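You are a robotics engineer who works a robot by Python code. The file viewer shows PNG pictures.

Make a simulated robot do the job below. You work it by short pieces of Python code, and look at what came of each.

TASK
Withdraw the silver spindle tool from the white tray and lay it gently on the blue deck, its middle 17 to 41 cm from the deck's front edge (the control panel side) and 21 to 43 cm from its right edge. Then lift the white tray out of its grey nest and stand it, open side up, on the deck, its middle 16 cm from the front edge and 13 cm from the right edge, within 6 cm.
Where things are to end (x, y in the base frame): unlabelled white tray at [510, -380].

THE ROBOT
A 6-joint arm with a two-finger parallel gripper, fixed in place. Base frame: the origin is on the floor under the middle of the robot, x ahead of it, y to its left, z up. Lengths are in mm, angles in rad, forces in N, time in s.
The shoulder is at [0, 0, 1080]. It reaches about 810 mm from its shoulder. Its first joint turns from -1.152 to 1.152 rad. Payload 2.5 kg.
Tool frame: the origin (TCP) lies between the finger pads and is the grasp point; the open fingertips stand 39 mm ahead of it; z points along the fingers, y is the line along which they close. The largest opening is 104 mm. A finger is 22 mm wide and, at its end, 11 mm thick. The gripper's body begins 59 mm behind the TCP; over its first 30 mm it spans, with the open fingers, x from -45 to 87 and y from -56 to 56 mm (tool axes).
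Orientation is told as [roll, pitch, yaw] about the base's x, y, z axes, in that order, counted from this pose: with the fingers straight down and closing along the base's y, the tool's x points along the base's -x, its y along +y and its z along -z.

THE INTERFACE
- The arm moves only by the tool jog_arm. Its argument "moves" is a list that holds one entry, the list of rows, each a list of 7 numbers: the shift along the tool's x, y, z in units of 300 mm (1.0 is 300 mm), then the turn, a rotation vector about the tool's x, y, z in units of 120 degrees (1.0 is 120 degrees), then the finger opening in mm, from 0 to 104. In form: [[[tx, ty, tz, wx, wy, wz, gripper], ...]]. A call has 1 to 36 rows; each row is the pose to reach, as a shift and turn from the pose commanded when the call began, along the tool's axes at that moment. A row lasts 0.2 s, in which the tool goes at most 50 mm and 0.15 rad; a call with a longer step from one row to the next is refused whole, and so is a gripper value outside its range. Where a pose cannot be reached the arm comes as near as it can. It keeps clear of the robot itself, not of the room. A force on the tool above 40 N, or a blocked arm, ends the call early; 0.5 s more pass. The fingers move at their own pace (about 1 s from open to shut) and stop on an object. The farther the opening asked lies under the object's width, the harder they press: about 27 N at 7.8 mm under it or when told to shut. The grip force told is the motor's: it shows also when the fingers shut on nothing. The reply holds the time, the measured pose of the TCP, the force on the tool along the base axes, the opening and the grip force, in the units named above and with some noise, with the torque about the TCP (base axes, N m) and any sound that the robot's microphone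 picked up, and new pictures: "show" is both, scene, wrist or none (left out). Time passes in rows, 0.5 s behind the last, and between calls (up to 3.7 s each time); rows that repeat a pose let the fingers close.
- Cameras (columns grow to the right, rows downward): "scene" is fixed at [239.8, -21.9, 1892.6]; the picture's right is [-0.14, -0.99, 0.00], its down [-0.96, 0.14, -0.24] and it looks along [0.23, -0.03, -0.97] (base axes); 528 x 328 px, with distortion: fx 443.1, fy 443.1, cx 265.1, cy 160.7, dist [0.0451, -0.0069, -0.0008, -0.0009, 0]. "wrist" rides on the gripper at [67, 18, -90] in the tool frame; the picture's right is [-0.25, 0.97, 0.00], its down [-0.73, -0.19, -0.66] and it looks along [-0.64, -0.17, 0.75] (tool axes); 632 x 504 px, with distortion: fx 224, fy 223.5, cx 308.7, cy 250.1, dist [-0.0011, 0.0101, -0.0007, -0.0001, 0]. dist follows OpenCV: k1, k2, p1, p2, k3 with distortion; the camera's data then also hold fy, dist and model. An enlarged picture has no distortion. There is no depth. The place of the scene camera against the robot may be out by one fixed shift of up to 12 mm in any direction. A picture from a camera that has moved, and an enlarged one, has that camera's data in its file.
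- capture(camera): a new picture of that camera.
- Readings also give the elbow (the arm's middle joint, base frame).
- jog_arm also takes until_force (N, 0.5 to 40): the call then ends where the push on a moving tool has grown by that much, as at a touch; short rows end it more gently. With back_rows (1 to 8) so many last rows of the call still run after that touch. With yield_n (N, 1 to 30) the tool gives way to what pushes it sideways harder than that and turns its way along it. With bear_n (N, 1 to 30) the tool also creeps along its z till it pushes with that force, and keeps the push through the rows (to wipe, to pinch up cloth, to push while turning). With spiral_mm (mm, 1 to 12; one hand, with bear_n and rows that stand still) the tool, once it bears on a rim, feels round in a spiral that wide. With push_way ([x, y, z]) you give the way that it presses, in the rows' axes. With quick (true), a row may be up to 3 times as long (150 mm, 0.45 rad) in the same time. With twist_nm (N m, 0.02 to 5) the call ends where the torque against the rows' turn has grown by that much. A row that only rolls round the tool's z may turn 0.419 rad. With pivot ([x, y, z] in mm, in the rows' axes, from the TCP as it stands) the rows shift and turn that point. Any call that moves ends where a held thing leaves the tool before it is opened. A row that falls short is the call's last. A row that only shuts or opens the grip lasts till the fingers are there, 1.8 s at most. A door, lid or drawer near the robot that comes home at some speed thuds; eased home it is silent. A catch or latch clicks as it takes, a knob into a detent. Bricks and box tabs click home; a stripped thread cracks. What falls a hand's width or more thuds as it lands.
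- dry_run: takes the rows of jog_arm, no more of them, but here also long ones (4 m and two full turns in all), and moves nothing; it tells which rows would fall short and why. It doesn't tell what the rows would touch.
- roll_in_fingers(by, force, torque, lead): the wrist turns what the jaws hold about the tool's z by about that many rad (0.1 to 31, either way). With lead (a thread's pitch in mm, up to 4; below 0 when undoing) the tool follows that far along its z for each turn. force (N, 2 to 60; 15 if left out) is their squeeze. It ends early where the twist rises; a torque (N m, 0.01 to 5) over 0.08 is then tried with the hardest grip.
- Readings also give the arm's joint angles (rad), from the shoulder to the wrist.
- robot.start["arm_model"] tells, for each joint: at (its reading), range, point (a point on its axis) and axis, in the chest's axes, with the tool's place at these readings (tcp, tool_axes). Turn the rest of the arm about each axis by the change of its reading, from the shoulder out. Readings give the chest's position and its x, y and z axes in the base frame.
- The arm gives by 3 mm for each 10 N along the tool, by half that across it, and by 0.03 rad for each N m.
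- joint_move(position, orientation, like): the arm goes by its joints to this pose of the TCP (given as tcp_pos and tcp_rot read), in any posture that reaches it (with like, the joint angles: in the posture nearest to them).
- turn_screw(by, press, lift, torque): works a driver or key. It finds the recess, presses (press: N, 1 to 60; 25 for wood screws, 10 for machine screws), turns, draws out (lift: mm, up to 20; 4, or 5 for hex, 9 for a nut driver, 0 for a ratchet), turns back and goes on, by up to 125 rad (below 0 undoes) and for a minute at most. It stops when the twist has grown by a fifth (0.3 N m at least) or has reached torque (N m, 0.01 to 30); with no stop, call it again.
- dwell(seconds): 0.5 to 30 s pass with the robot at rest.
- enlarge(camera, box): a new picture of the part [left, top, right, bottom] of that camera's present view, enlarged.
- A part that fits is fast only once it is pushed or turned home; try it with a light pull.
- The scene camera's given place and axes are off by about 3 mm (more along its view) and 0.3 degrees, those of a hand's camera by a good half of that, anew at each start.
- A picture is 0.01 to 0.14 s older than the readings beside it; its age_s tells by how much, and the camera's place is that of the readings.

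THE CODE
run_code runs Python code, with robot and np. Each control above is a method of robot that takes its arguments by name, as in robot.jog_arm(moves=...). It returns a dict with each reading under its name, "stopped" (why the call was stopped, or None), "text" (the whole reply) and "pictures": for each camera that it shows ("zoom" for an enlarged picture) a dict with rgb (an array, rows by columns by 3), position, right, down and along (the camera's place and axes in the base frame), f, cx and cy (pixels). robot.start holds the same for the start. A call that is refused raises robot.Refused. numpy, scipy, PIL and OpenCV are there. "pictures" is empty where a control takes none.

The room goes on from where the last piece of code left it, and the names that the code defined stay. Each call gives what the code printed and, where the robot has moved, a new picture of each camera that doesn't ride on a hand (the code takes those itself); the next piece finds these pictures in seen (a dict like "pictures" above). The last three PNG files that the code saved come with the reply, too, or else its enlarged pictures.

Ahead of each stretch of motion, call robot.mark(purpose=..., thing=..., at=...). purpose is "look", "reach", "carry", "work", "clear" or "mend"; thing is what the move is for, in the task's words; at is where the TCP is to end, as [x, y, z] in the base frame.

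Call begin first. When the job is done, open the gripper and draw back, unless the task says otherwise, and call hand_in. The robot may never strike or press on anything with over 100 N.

Request:
begin()

```text
The code runs in /workdir/runs/start0.
time_s: 0.0
tcp_pos: [351.3, -56.5, 1199.7]
tcp_rot: [-0.001, -0.002, -0.002]
ft_force: [0.4, -0.5, -0.3]
wrist_torque: [-0.01, -0.01, -0.03]
opening: 104.0
grasp_force: 0.0
joint angles: [0.155, 0.175, 0.0, 1.468, -0.567, 1.808, -0.721]
elbow: [82.6, -12.4, 1399.5]
chest position: [1.1, 0.5, 1080.6]
chest axes: [[1.0, -0.0002, 0.0], [0.0002, 1.0, 0.0], [0.0, 0.0, 1.0]]
at 0 s; pictures: scene
```

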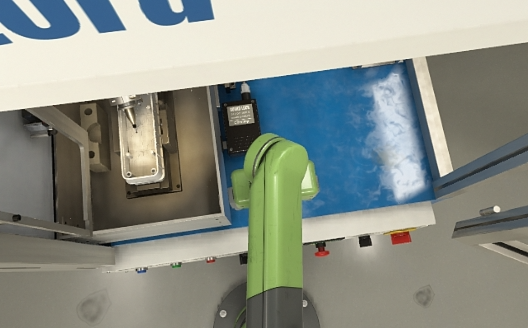

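```python
from PIL import Image
import cv2, json
print({k:v for k,v in robot.start.items() if k not in('pictures','text')})
def sv(p,name,s=1):
    im=Image.fromarray(p['rgb'])
    if s!=1: im=im.resize((int(im.width*s),int(im.height*s)),Image.LANCZOS)
    im.save(name)
r=robot.capture(camera='wrist'); w0=r['pictures']['wrist']; sv(w0,'w0.png',2)
print({k:v for k,v in w0.items() if k!='rgb'})
r=robot.capture(camera='scene'); s0=r['pictures']['scene']; sv(s0,'s0.png',3)
print({k:v for k,v in s0.items() if k!='rgb'})
r=robot.enlarge(camera='scene',box=[70,80,230,220]); z0=r['pictures']['zoom']; sv(z0,'z0.png')
print({k:v for k,v in z0.items() if k!='rgb'}, z0['rgb'].shape)
```

```text
{'stopped': None, 'time_s': 0.0, 'tcp_pos': [351.3, -56.5, 1199.7], 'tcp_rot': [-0.001, -0.002, -0.002], 'ft_force': [0.4, -0.5, -0.3], 'wrist_torque': [-0.01, -0.01, -0.03], 'opening': 104.0, 'grasp_force': 0.0, 'joint angles': [0.155, 0.175, 0.0, 1.468, -0.567, 1.808, -0.721], 'elbow': [82.6, -12.4, 1399.5], 'chest position': [1.1, 0.5, 1080.6], 'chest axes': [[1.0, -0.0002, 0.0], [0.0002, 1.0, 0.0], [0.0, 0.0, 1.0]], 'arm_model': {'at': [0.15586, 0.17488, 0.0, 1.46765, -0.56741, 1.80868, -0.72082], 'range': [[-1.11701, 1.11701], [-1.46608, 2.05949], [0.0, 0.0], [0.03491, 2.56563], [-2.86234, 2.86234], [-2.86234, 2.86234], [-3.00197, 3.00197]], 'point': [[0.0, 0.0, -115.0], [0.0, 0.0, 0.0], [17.0, -2.7, 97.5], [83.3, -13.1, 320.2], [170.4, -26.8, 341.3], [351.3, -55.2, 328.2], [351.4, -55.3, 264.2]], 'axis': [[0.0, 0.0, -1.0], [0.1553, 0.9879, 0.0], [0.0, 0.0, 0.0], [0.1553, 0.9879, 0.0], [0.9853, -0.1549, -0.0716], [0.5733, 0.6491, -0.5], [0.0018, -0.0012, -1.0]], 'slides': [False, False, False, False, False, False, False], 'tcp': [351.7, -55.5, 119.7], 'tool_axes': [[-1.0, 0.0014, -0.0017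], [0.0014, 1.0, -0.0012], [0.0018, -0.0012, -1.0]]}}
{'position': array([ 284.6,  -36.9, 1288.6]), 'right': array([ 2.561e-01,  9.667e-01, -3.000e-04]), 'down': array([ 0.7272, -0.1925,  0.6589]), 'along': array([ 0.6369, -0.1689, -0.7522]), 'f': 224.0, 'cx': 308.7, 'cy': 250.1, 'fy': 223.5, 'dist': array([-0.0011,  0.0101, -0.0007, -0.0001,  0.    ]), 'model': 'radial', 'age_s': 0.029}
{'position': array([ 239.8,  -21.9, 1892.6]), 'right': array([-0.1446, -0.9895,  0.    ]), 'down': array([-0.9615,  0.1405, -0.2362]), 'along': array([ 0.2337, -0.0341, -0.9717]), 'f': 443.1, 'cx': 265.1, 'cy': 160.7, 'fy': 443.1, 'dist': array([ 0.0451, -0.0069, -0.0008, -0.0009,  0.    ]), 'model': 'radial', 'age_s': 0.128}
{'position': array([ 239.8,  -21.9, 1892.6]), 'right': array([-0.1446, -0.9895,  0.    ]), 'down': array([-0.9615,  0.1405, -0.2362]), 'along': array([ 0.2337, -0.0341, -0.9717]), 'f': 1041.0, 'cx': 532.0, 'cy': 189.0, 'age_s': 0.128} (328, 528, 3)
at 0 s; pictures: w0.png, s0.png, z0.png
```

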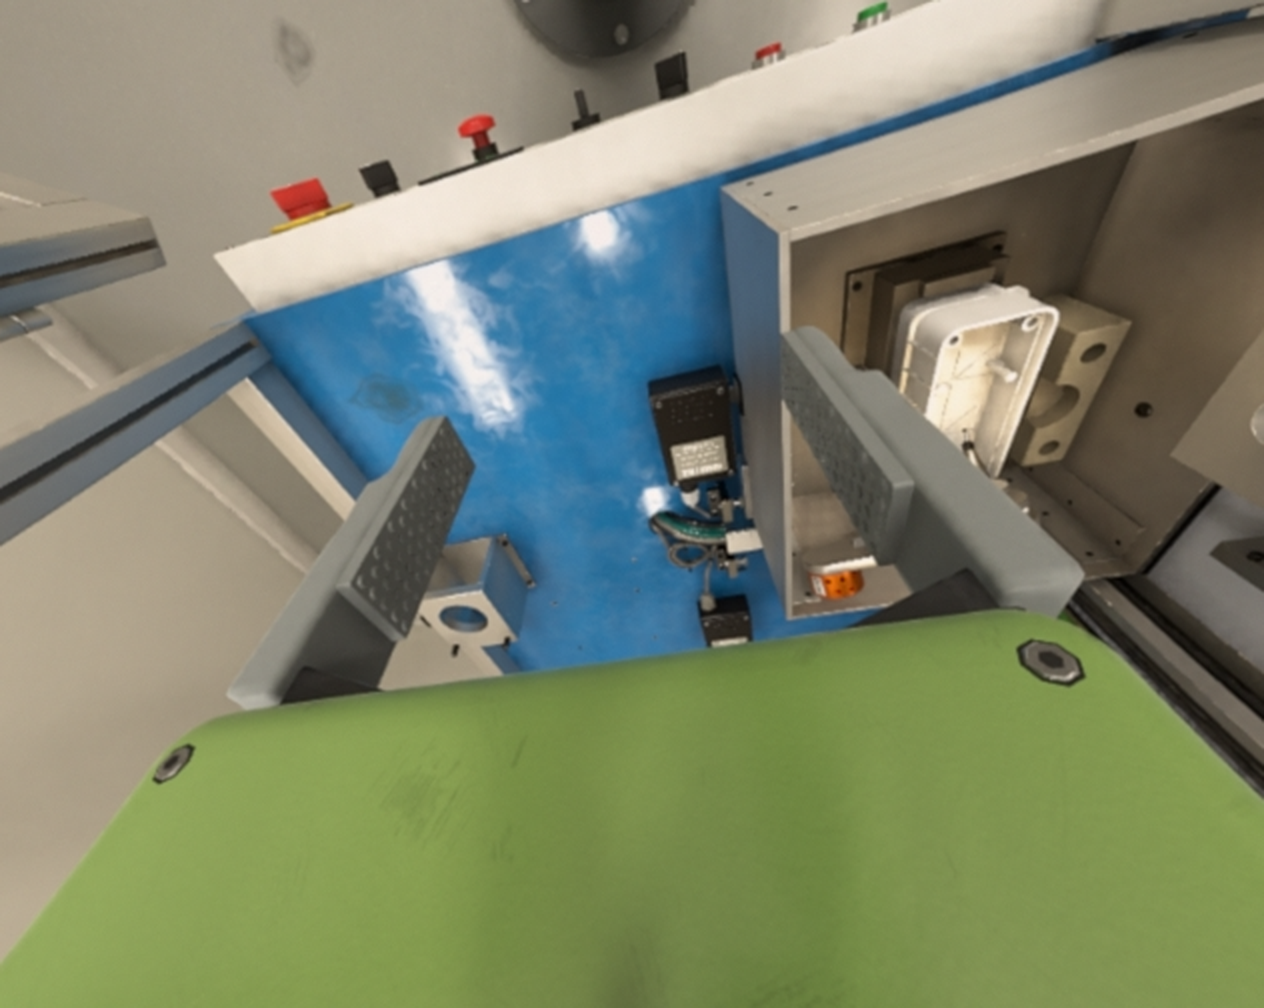

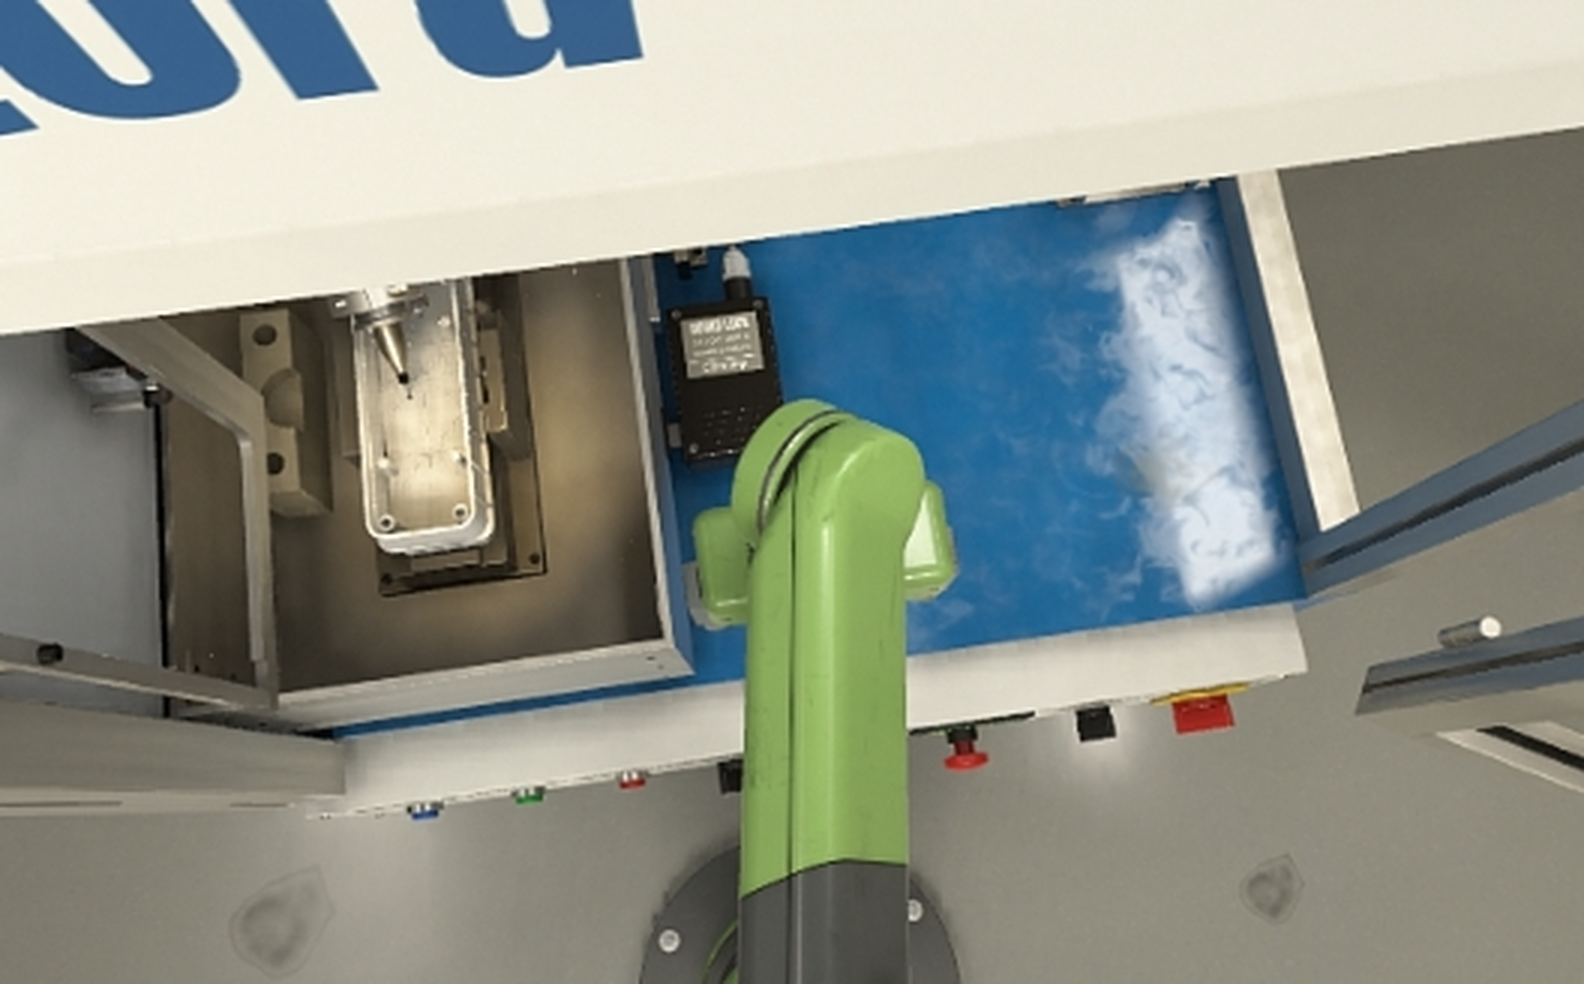

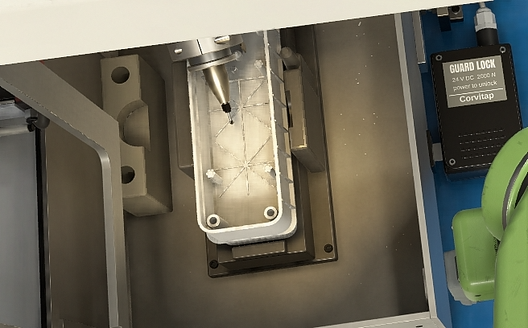

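```python
def zoom(cam,box,name,s=2):
    r=robot.enlarge(camera=cam,box=box); z=r['pictures']['zoom']; sv(z,name,s); return z
z1=zoom('scene',[95,85,183,140],'z1.png',2.5)
z2=zoom('wrist',[410,110,580,280],'z2.png',2)
z3=zoom('scene',[100,145,188,200],'z3.png',2.5)
print(z2['rgb'].shape,{k:v for k,v in z2.items() if k!='rgb'})
```

```text
(504, 632, 3) {'position': array([ 284.6,  -36.9, 1288.6]), 'right': array([ 2.561e-01,  9.667e-01, -3.000e-04]), 'down': array([ 0.7272, -0.1925,  0.6589]), 'along': array([ 0.6369, -0.1689, -0.7522]), 'f': 665.5, 'cx': -229.8, 'cy': 415.2, 'age_s': 0.029}
at 0 s; pictures: z1.png, z2.png, z3.png
```

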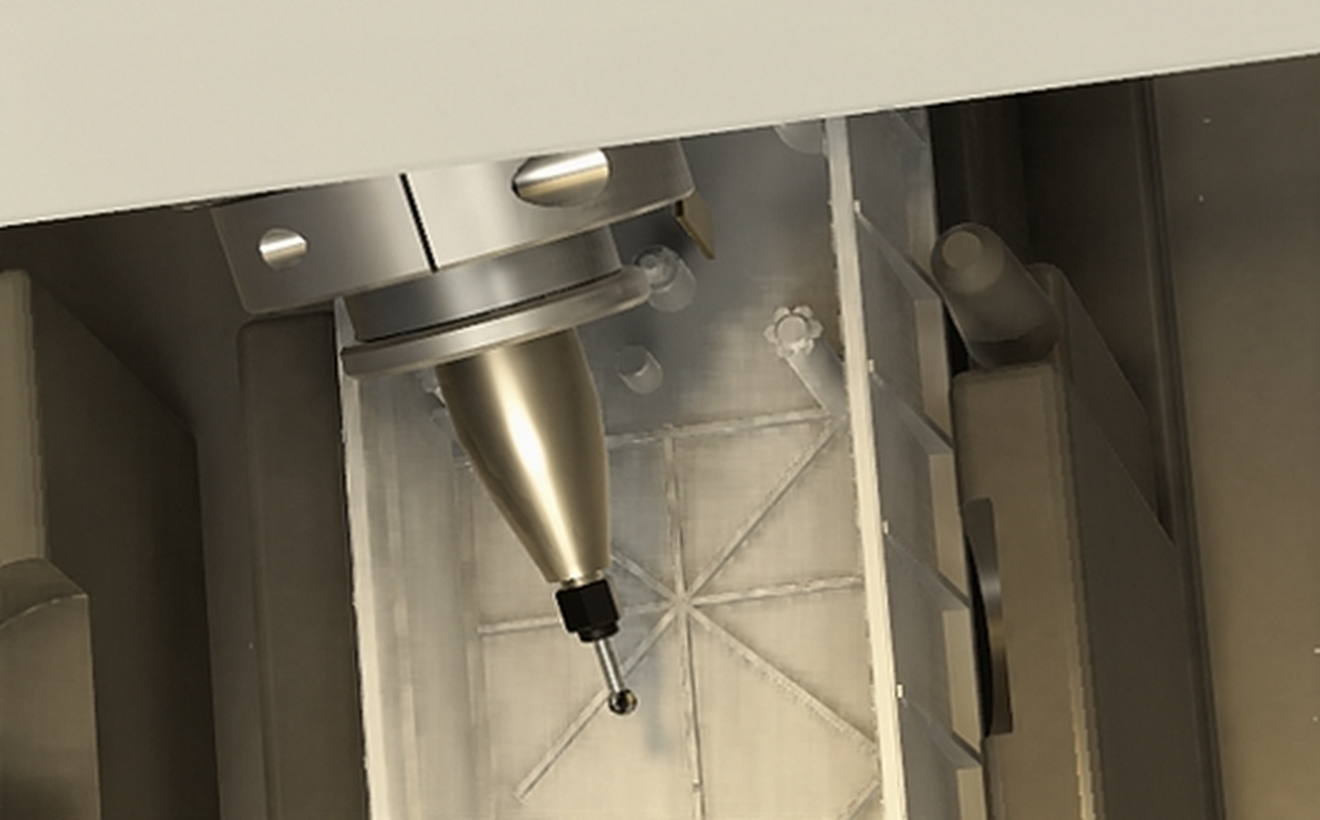

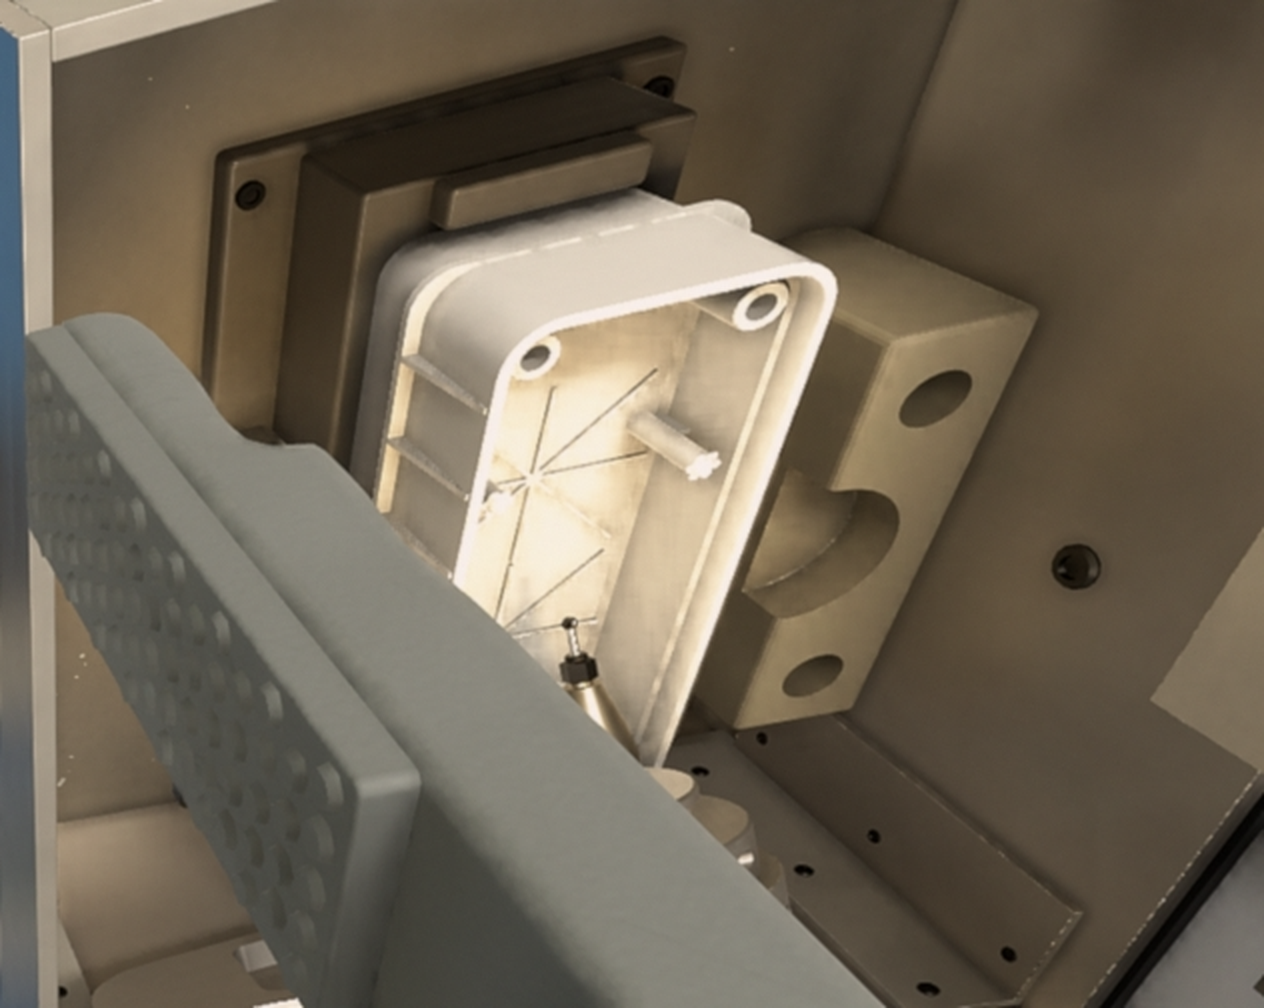

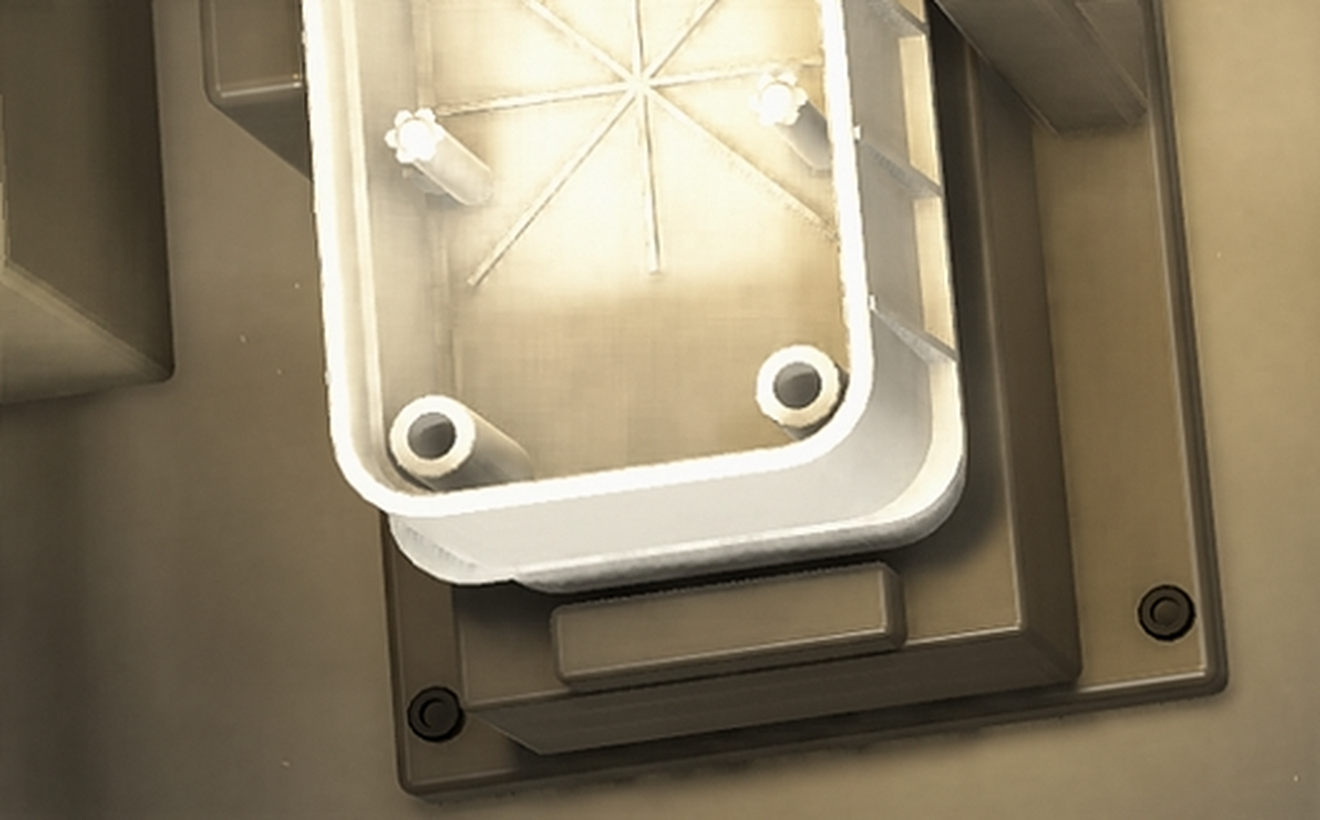

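```python
from scipy.spatial.transform import Rotation as Rot
def ray(p,u,v,s=1):
    u=(u+0.5)/s-0.5; v=(v+0.5)/s-0.5
    f=p['f']; fy=p.get('fy',f)
    if 'dist' in p:
        K=np.array([[f,0,p['cx']],[0,fy,p['cy']],[0,0,1.]])
        x,y=cv2.undistortPoints(np.array([[[u,v]]],float),K,np.array(p['dist'],float))[0,0]
    else: x=(u-p['cx'])/f; y=(v-p['cy'])/fy
    d=x*np.array(p['right'])+y*np.array(p['down'])+np.array(p['along'])
    return np.array(p['position'],float), d/np.linalg.norm(d)
def tri(*rs):
    A=np.zeros((3,3));b=np.zeros(3)
    for o,d in rs:
        M=np.eye(3)-np.outer(d,d);A+=M;b+=M@o
    x=np.linalg.solve(A,b)
    return x.round(1),[round(float(np.linalg.norm(np.cross(x-o,d))),1) for o,d in rs]
def onz(r,z):
    o,d=r; return (o+d*(z-o[2])/d[2]).round(1)
def proj(p,X,s=1):
    X=np.atleast_2d(np.array(X,float))-np.array(p['position'])
    c=np.stack([X@np.array(p['right']),X@np.array(p['down']),X@np.array(p['along'])],1)
    f=p['f']; fy=p.get('fy',f)
    K=np.array([[f,0,p['cx']],[0,fy,p['cy']],[0,0,1.]])
    uv=cv2.projectPoints(c,np.zeros(3),np.zeros(3),K,np.array(p.get('dist',np.zeros(5)),float))[0][:,0]
    return (uv+0.5)*s-0.5
print('boss L',tri(ray(z3,432,436,2.5),ray(z2,762,306,2)))
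print('boss R',tri(ray(z3,798,385,2.5),ray(z2,536,357,2)))
print('star post L',tri(ray(z3,414,136,2.5),ray(z2,704,465,2)))
print('floor star',tri(ray(z3,640,86,2.5),ray(z2,533,479,2)))
print('ball',tri(ray(z1,621,701,2.5),ray(z2,569,623,2)))
print('nut',tri(ray(z1,588,608,2.5),ray(z2,578,668,2)))
print('screw R',tri(ray(z3,1166,612,2.5),ray(z2,249,194,2)))
print('screw L',tri(ray(z3,435,714,2.5),ray(z2,659,88,2)))
print('box top corner',tri(ray(s0,668,640,3),ray(w0,785,235,2)))
print('box bottom corner',tri(ray(s0,694,673,3),ray(w0,722,187,2)))
print('deck corner FR',tri(ray(s0,1294,603,3),ray(w0,254,313,2)))
print('panel corner FR',tri(ray(s0,1306,670,3),ray(w0,215,256,2)))
print('estop',tri(ray(s0,966,760,3),ray(w0,476,125,2)))
print('block hole near',tri(ray(s0,275,463,3),ray(z2,936,398,2)))
print('block hole far',tri(ray(s0,265,335,3),ray(z2,812,676,2)))
print('lock corner',tri(ray(s0,768,298,3),ray(w0,672,487,2)))
```

```text
boss L (array([487. , 244.1, 932.7]), [3.8, 3.8])
boss R (array([486.5, 189.4, 933.2]), [3.8, 3.8])
star post L (array([532.9, 242.8, 933.2]), [4.0, 4.0])
floor star (array([544.3, 215.2, 905.1]), [4.2, 4.2])
ball (array([581. , 218.4, 933.4]), [4.1, 4.1])
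nut (array([594. , 220.2, 940.4]), [4.3, 4.3])
screw R (array([469.1, 158.5, 817.3]), [3.9, 3.9])
screw L (array([469.1, 279.7, 818. ]), [3.1, 3.1])
box top corner (array([365.2,  48.2, 975. ]), [2.5, 2.5])
box bottom corner (array([363.2,  46.4, 764.2]), [2.9, 2.9])
deck corner FR (array([ 344.1, -451.5,  798.7]), [1.3, 1.3])
panel corner FR (array([ 290. , -451.2,  791.6]), [1.9, 1.9])
estop (array([ 259.9, -175. ,  708.4]), [2.5, 2.5])
block hole near (array([557.1, 337.5, 891. ]), [2.9, 2.9])
block hole far (array([663.5, 338.1, 891. ]), [4.1, 4.1])
lock corner (array([650.9, -60.6, 850.4]), [2.5, 2.5])
at 0 s; pictures: none, as the robot has not moved
```

```python
z4=zoom('scene',[0,95,200,285],'z4.png',2.5)
z5=zoom('wrist',[400,0,632,220],'z5.png',2)
z6=zoom('wrist',[380,200,632,400],'z6.png',2)
```

```text
at 0 s; pictures: z4.png, z5.png, z6.png
```

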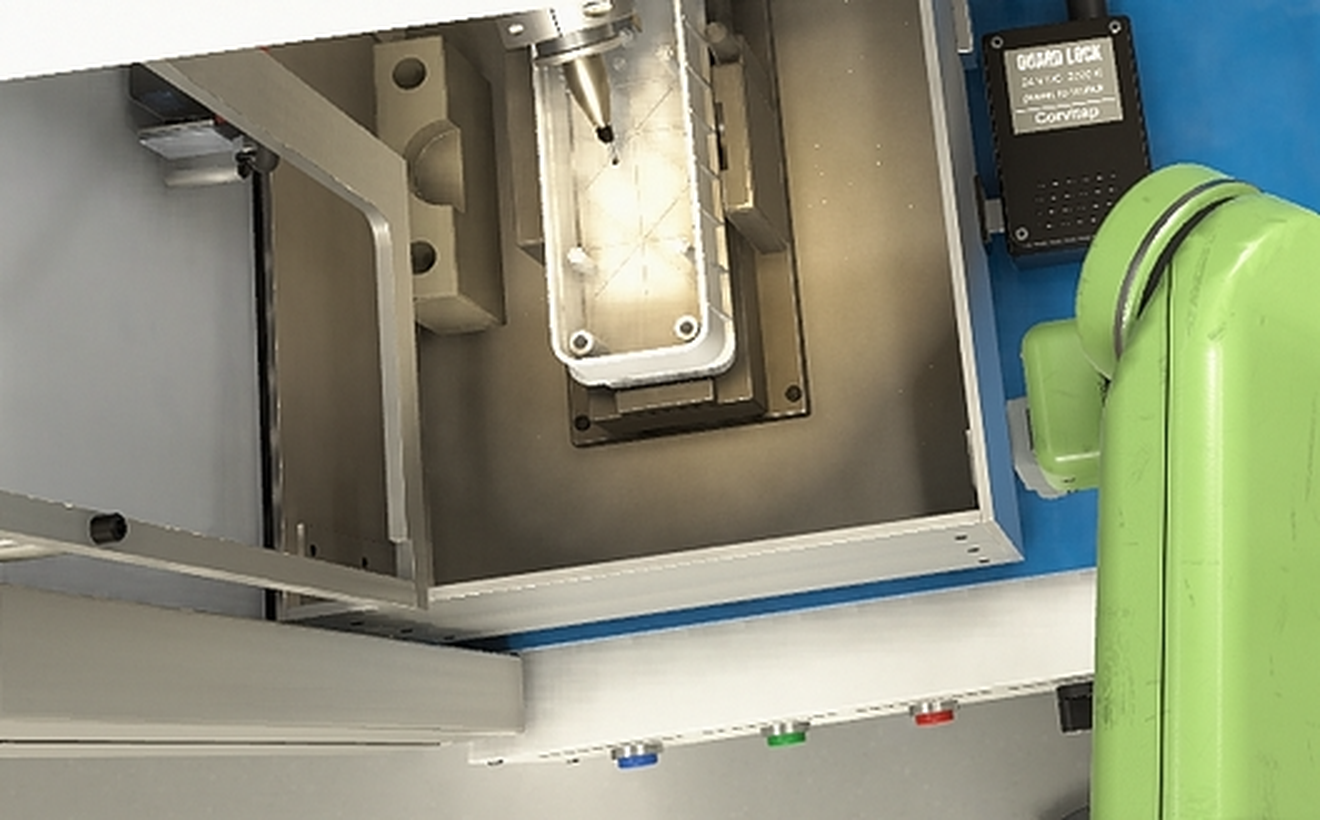

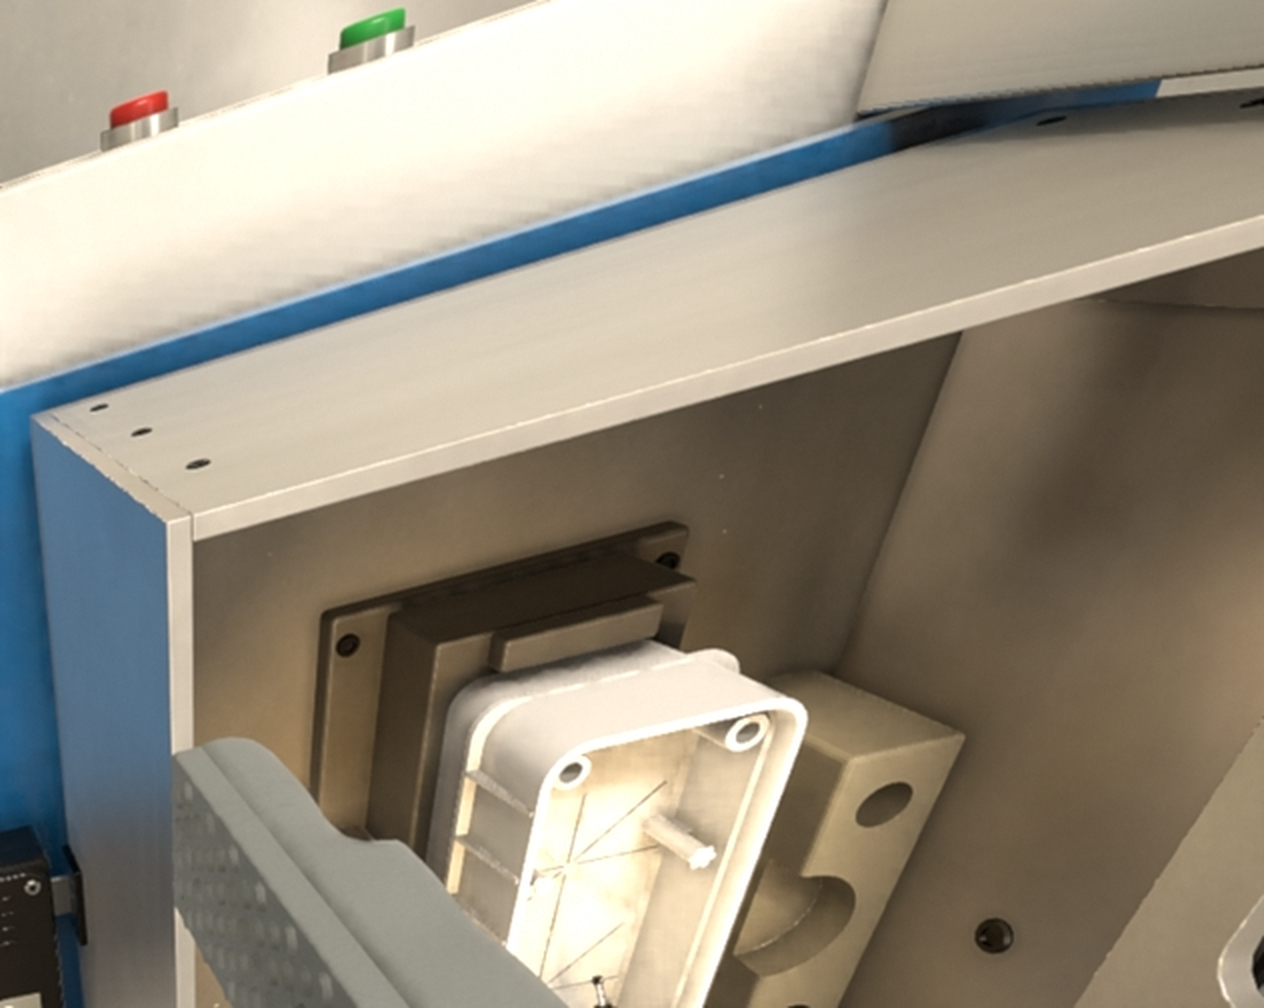

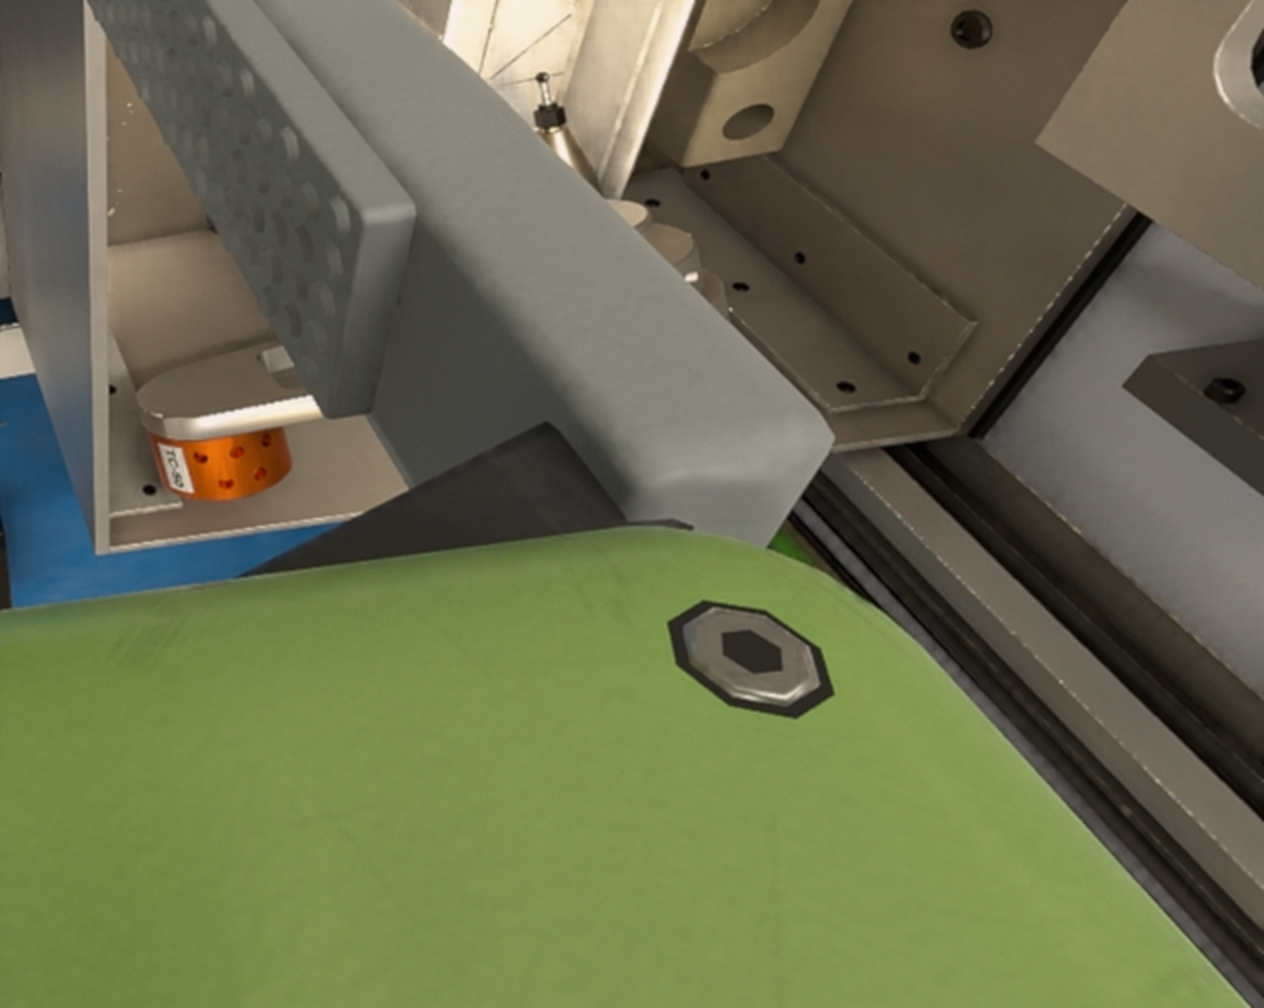

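```python
print('lid corner',tri(ray(z4,405,160,2.5),ray(z6,1037,141,2)))
print('lid window corner',tri(ray(z4,380,212,2.5),ray(z6,1218,75,2)))
for z in (975,1000,1050,1100): print(z,onz(ray(z4,428,608,2.5),z),onz(ray(z4,405,160,2.5),z))
print('post',tri(ray(z4,522,656,2.5),ray(z5,857,112,2)))
print('box far right top',onz(ray(z6,98,553,2),970),'far left',onz(ray(z6,960,432,2),970), 'near', onz(ray(z5,168,520,2),970))
for z in (900,950,1000): print('orange',z,onz(ray(z6,220,465,2),z))
```

```text
lid corner (array([ 563.5,  294.1, 1025. ]), [3.5, 3.5])
lid window corner (array([ 530.9,  300.4, 1045.7]), [1.5, 1.5])
975 [355.7 315.2 975. ] [579.2 314.5 975. ]
1000 [ 352.5  306.  1000. ] [ 569.9  305.4 1000. ]
1050 [ 346.2  287.6 1050. ] [ 551.4  287.  1050. ]
1100 [ 339.9  269.3 1100. ] [ 532.9  268.7 1100. ]
post (array([349.2, 340.6, 763.3]), [2.1, 2.1])
box far right top [796.4  43.8 970. ] far left [798.3 408.3 970. ] near [366.3  44.9 970. ]
orange 900 [839.9 127.4 900. ]
orange 950 [768.4 106.3 950. ]
orange 1000 [ 697.    85.1 1000. ]
at 0 s; pictures: none, as the robot has not moved
```

```python
z7=zoom('scene',[10,95,110,165],'z7.png',2.5)
z8=zoom('scene',[0,195,120,275],'z8.png',2.5)
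z9=zoom('wrist',[540,130,632,300],'z9.png',2)
```

```text
at 0 s; pictures: z7.png, z8.png, z9.png
```

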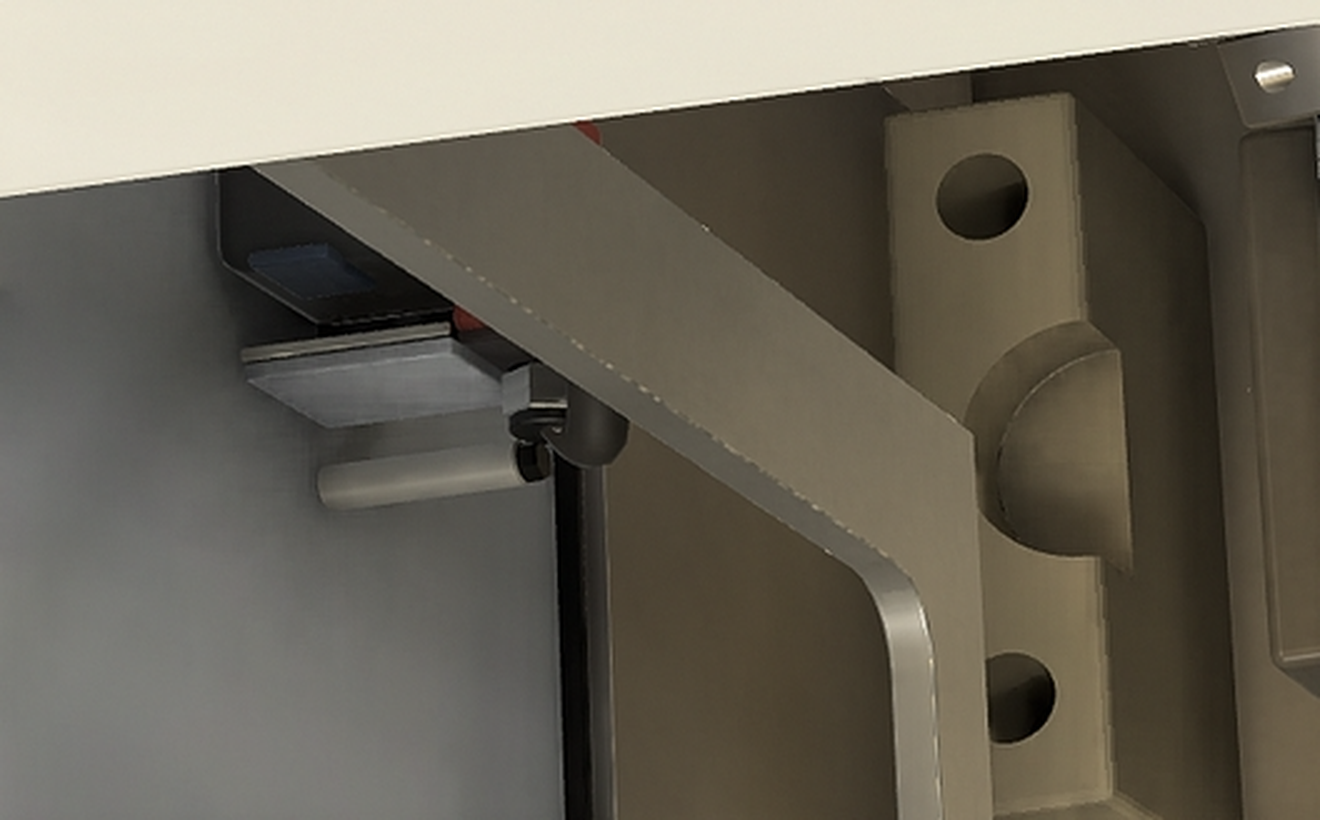

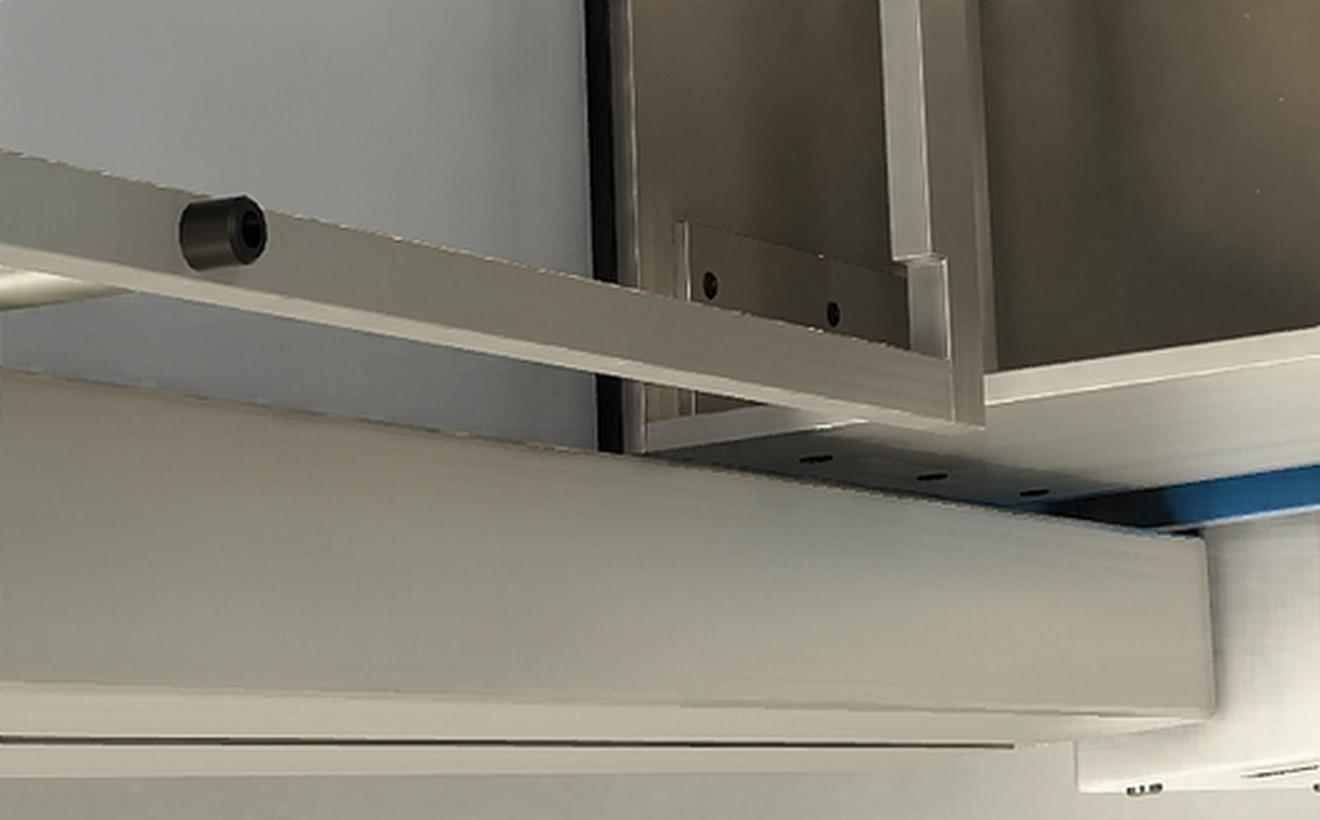

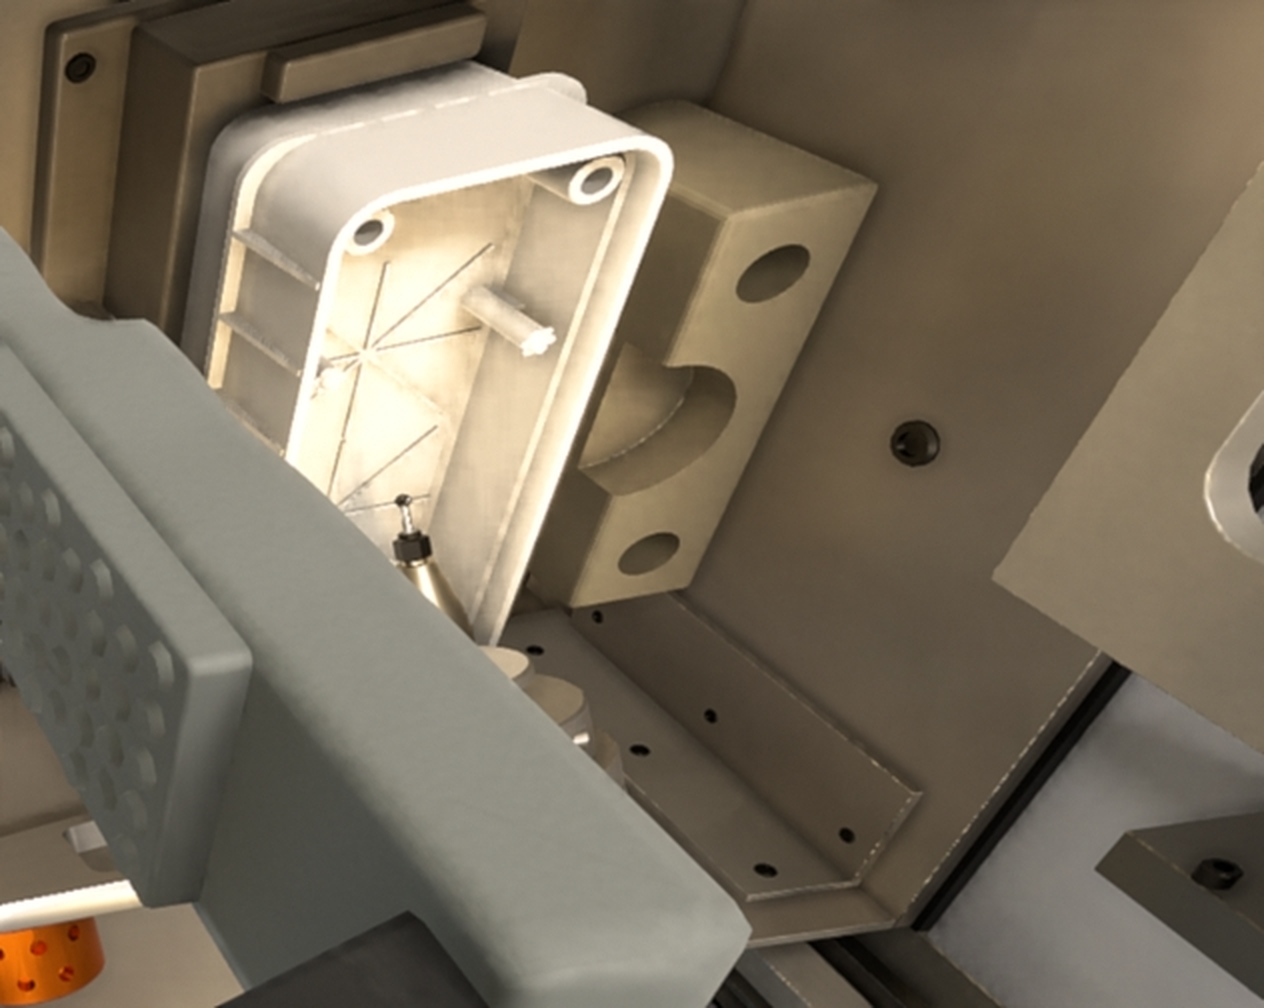

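```python
def pl(p,a,b,s):
    n=np.cross(ray(p,*a,s)[1],ray(p,*b,s)[1]); return n/np.linalg.norm(n)
def dirn(n1,n2):
    d=np.cross(n1,n2); d/=np.linalg.norm(d); return (d*np.sign(d[np.argmax(abs(d))])).round(3)
nf=pl(z7,(973,436),(573,124),2.5); nn=pl(z8,(948,360),(0,148),2.5); nw=pl(z9,(993,577),(1264,752),2)
print(dirn(nf,nn),dirn(nf,nw),dirn(nn,nw))
nb=np.cross(ray(z7,973,436,2.5)[1],ray(z8,985,428,2.5)[1]); nbw=pl(z9,(993,577),(1264,160),2)
print(dirn(nb,nbw))
print(tri(ray(z7,973,436,2.5),ray(z9,993,577,2)))
np1=pl(z8,(1200,538),(0,368),2.5); np2=pl(z8,(1212,712),(0,682),2.5); print('post',dirn(np1,np2))
```

```text
[-0.002 -0.005  1.   ] [0.004 0.001 1.   ] [-0.002 -0.007  1.   ]
[ 1.    -0.006  0.007]
(array([ 562.3,  293. , 1026.1]), [3.8, 3.8])
post [-0.005 -0.013  1.   ]
at 0 s; pictures: none, as the robot has not moved
```

```python
from scipy.optimize import least_squares
from scipy.spatial.transform import Slerp
am=robot.start['arm_model']; CH=np.array([0,0,1080.])
R0=np.diag([-1.,1,-1])
def RT(rpy): return Rot.from_euler('xyz',rpy).as_matrix()@R0
def rpy(R): return Rot.from_matrix(R@R0.T).as_euler('xyz')
def fk(q,pts=False):
    R=np.eye(3);t=np.zeros(3);P=[];AX=[]
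    for i in range(7):
        a=np.array(am['axis'][i]);p=np.array(am['point'][i])
        P.append(R@p+t+CH);AX.append(R@a)
        if np.linalg.norm(a)<.5: continue
        Ri=Rot.from_rotvec(a/np.linalg.norm(a)*(q[i]-am['at'][i])).as_matrix()
        t=t+R@(p-Ri@p);R=R@Ri
    pos=R@np.array(am['tcp'])+t+CH; Rt=R@np.array(am['tool_axes']).T
    return (pos,Rt,P,AX) if pts else (pos,Rt)
idx=[0,1,3,4,5,6]
def ik(pos,R,q0):
    def f(x):
        q=np.zeros(7);q[idx]=x;p,Rr=fk(q)
        return np.r_[p-pos,200*Rot.from_matrix(Rr@R.T).as_rotvec()]
    lo=np.array(am['range'])[idx,0];hi=np.array(am['range'])[idx,1]
    s=least_squares(f,np.clip(np.array(q0)[idx],lo+1e-4,hi-1e-4),bounds=(lo,hi))
    q=np.zeros(7);q[idx]=s.x
    return q,np.linalg.norm(s.fun)
cur={'p':np.array(robot.start['tcp_pos']),'R':RT(robot.start['tcp_rot']),'g':104.,'q':np.array(robot.start['joint angles'])}
def plan(wps,v=35,w=0.10,blend=40,acc=3):
    # wps: list of (pos,R,g); smooth path with rounded corners, eased ends
    P=[cur['p']]+[np.array(x[0],float) for x in wps];Rs=[cur['R']]+[x[1] for x in wps];G=[cur['g']]+[x[2] for x in wps]
    T=[0]
    for i in range(len(wps)):
        vv=wps[i][3] if len(wps[i])>3 else v
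        T.append(T[-1]+max(np.linalg.norm(P[i+1]-P[i])/vv,Rot.from_matrix(Rs[i+1]@Rs[i].T).magnitude()/w,0.01))
    sl=Slerp(T,Rot.from_matrix(np.array(Rs)))
    n=int(np.ceil(T[-1]+acc)); sc=(T[-1]+acc)/n; out=[]
    for k in range(1,n+1):
        ts=np.clip(np.linspace(k*sc-acc,k*sc,21),0,T[-1])
        p=np.array([np.interp(ts,T,np.array(P)[:,j]).mean() for j in range(3)])
        out.append((p,sl(ts).mean().as_matrix(),float(np.interp(ts,T,G).mean())))
    return out
def rows_of(path):
    rows=[]
    for p,R,g in path:
        rows.append([*(cur['R'].T@(p-cur['p'])/300),*(Rot.from_matrix(cur['R'].T@R).as_rotvec()/np.radians(120)),float(np.clip(g,0,104))])
    return [[[float(x) for x in r] for r in rows]]
def brief(r):
    print({k:r.get(k) for k in ('stopped','time_s','tcp_pos','tcp_rot','ft_force','wrist_torque','opening','grasp_force','joint angles')})
    for k in r:
        if k not in ('stopped','time_s','tcp_pos','tcp_rot','ft_force','wrist_torque','opening','grasp_force','joint angles','text','pictures','elbow','chest position','chest axes'): print(k,r[k])
def run(path,**kw):
    r=robot.jog_arm(moves=rows_of(path),**kw)
    if r['stopped']: cur.update(p=np.array(r['tcp_pos']),R=RT(r['tcp_rot']),g=path[-1][2])
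    else: cur.update(p=path[-1][0],R=path[-1][1],g=path[-1][2])
    cur['q']=np.array(r['joint angles']); brief(r); return r
for pos,a in [((490,140,1170),(0,-0.2,0)),((520,150,1150),(0,-0.3,0)),((700,230,1000),(0,-0.8,0.1)),((700,230,1000),(0,-1.0,0.1)),((670,228,985),(0,-0.6,0.1)),((600,217,950),(0,-0.3,0)),((530,217,950),(0,0,0)),((510,-380,880),(0,-0.3,0)),((510,-380,880),(0,-0.3,-0.5))]:
    q,e=ik(np.array(pos),RT(a),cur['q']); P=fk(q,True)[2]
    print(pos,a,q.round(2),round(e,1),'elbow',P[3].round(),'wrist',P[5].round())
```

```text
(490, 140, 1170) (0, -0.2, 0) [-0.3   0.57  0.    0.99 -0.56  1.67 -0.2 ] 0.0 elbow [ 191.   60. 1344.] wrist [ 449.  140. 1374.]
(520, 150, 1150) (0, -0.3, 0) [-0.32  0.61  0.    1.01 -0.52  1.47 -0.09] 0.0 elbow [ 201.   66. 1335.] wrist [ 458.  150. 1349.]
(700, 230, 1000) (0, -0.8, 0.1) [-0.37  1.24  0.    0.5  -0.52  0.76  0.26] 0.0 elbow [ 299.  117. 1162.] wrist [ 551.  215. 1145.]
(700, 230, 1000) (0, -1.0, 0.1) [-0.38  1.12  0.    0.87 -1.06  0.34  1.02] 0.0 elbow [ 287.  116. 1198.] wrist [ 525.  213. 1113.]
(670, 228, 985) (0, -0.6, 0.1) [-0.37  1.26  0.    0.41 -0.48  1.05  0.07] 0.0 elbow [ 300.  117. 1156.] wrist [ 553.  216. 1157.]
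(600, 217, 950) (0, -0.3, 0) [-0.38  1.15  0.    0.68 -0.47  1.22  0.1 ] 0.0 elbow [ 290.  117. 1190.] wrist [ 538.  217. 1149.]
(530, 217, 950) (0, 0, 0) [-0.39  1.09  0.    0.76 -0.45  1.53 -0.06] 0.0 elbow [ 283.  116. 1207.] wrist [ 530.  217. 1159.]
(510, -380, 880) (0, -0.3, 0) [ 0.7   1.29  0.    0.63 -0.09  1.18 -1.13] 0.0 elbow [ 248. -210. 1146.] wrist [ 448. -380. 1079.]
(510, -380, 880) (0, -0.3, -0.5) [ 0.66  1.22  0.    0.79 -0.2   0.98 -0.45] 0.0 elbow [ 253. -194. 1169.] wrist [ 456. -350. 1079.]
at 0 s; pictures: none, as the robot has not moved
```

```python
robot.mark(purpose='reach',thing='silver spindle tool',at=[545,165,1140])
path=plan([((545,165,1140),RT((0,-0.25,0)),104)])
print(len(path)); print(robot.dry_run(moves=rows_of(path))['text'])
r=run(path,show='wrist'); w1=r['pictures']['wrist']; sv(w1,'w1.png',2)
```

```text
12
every row is in reach
{'stopped': None, 'time_s': 2.9, 'tcp_pos': [544.7, 167.0, 1139.9], 'tcp_rot': [-0.004, -0.244, 0.004], 'ft_force': [1.0, -0.3, -0.6], 'wrist_torque': [-0.05, 0.0, 0.01], 'opening': 104.0, 'grasp_force': 0.0, 'joint angles': [-0.326, 0.799, 0.0, 0.682, -0.606, 1.717, -0.197]}
joints allow a turn about the tool's z of [3.142, -2.793]
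at 3 s; pictures: scene, w1.png
```

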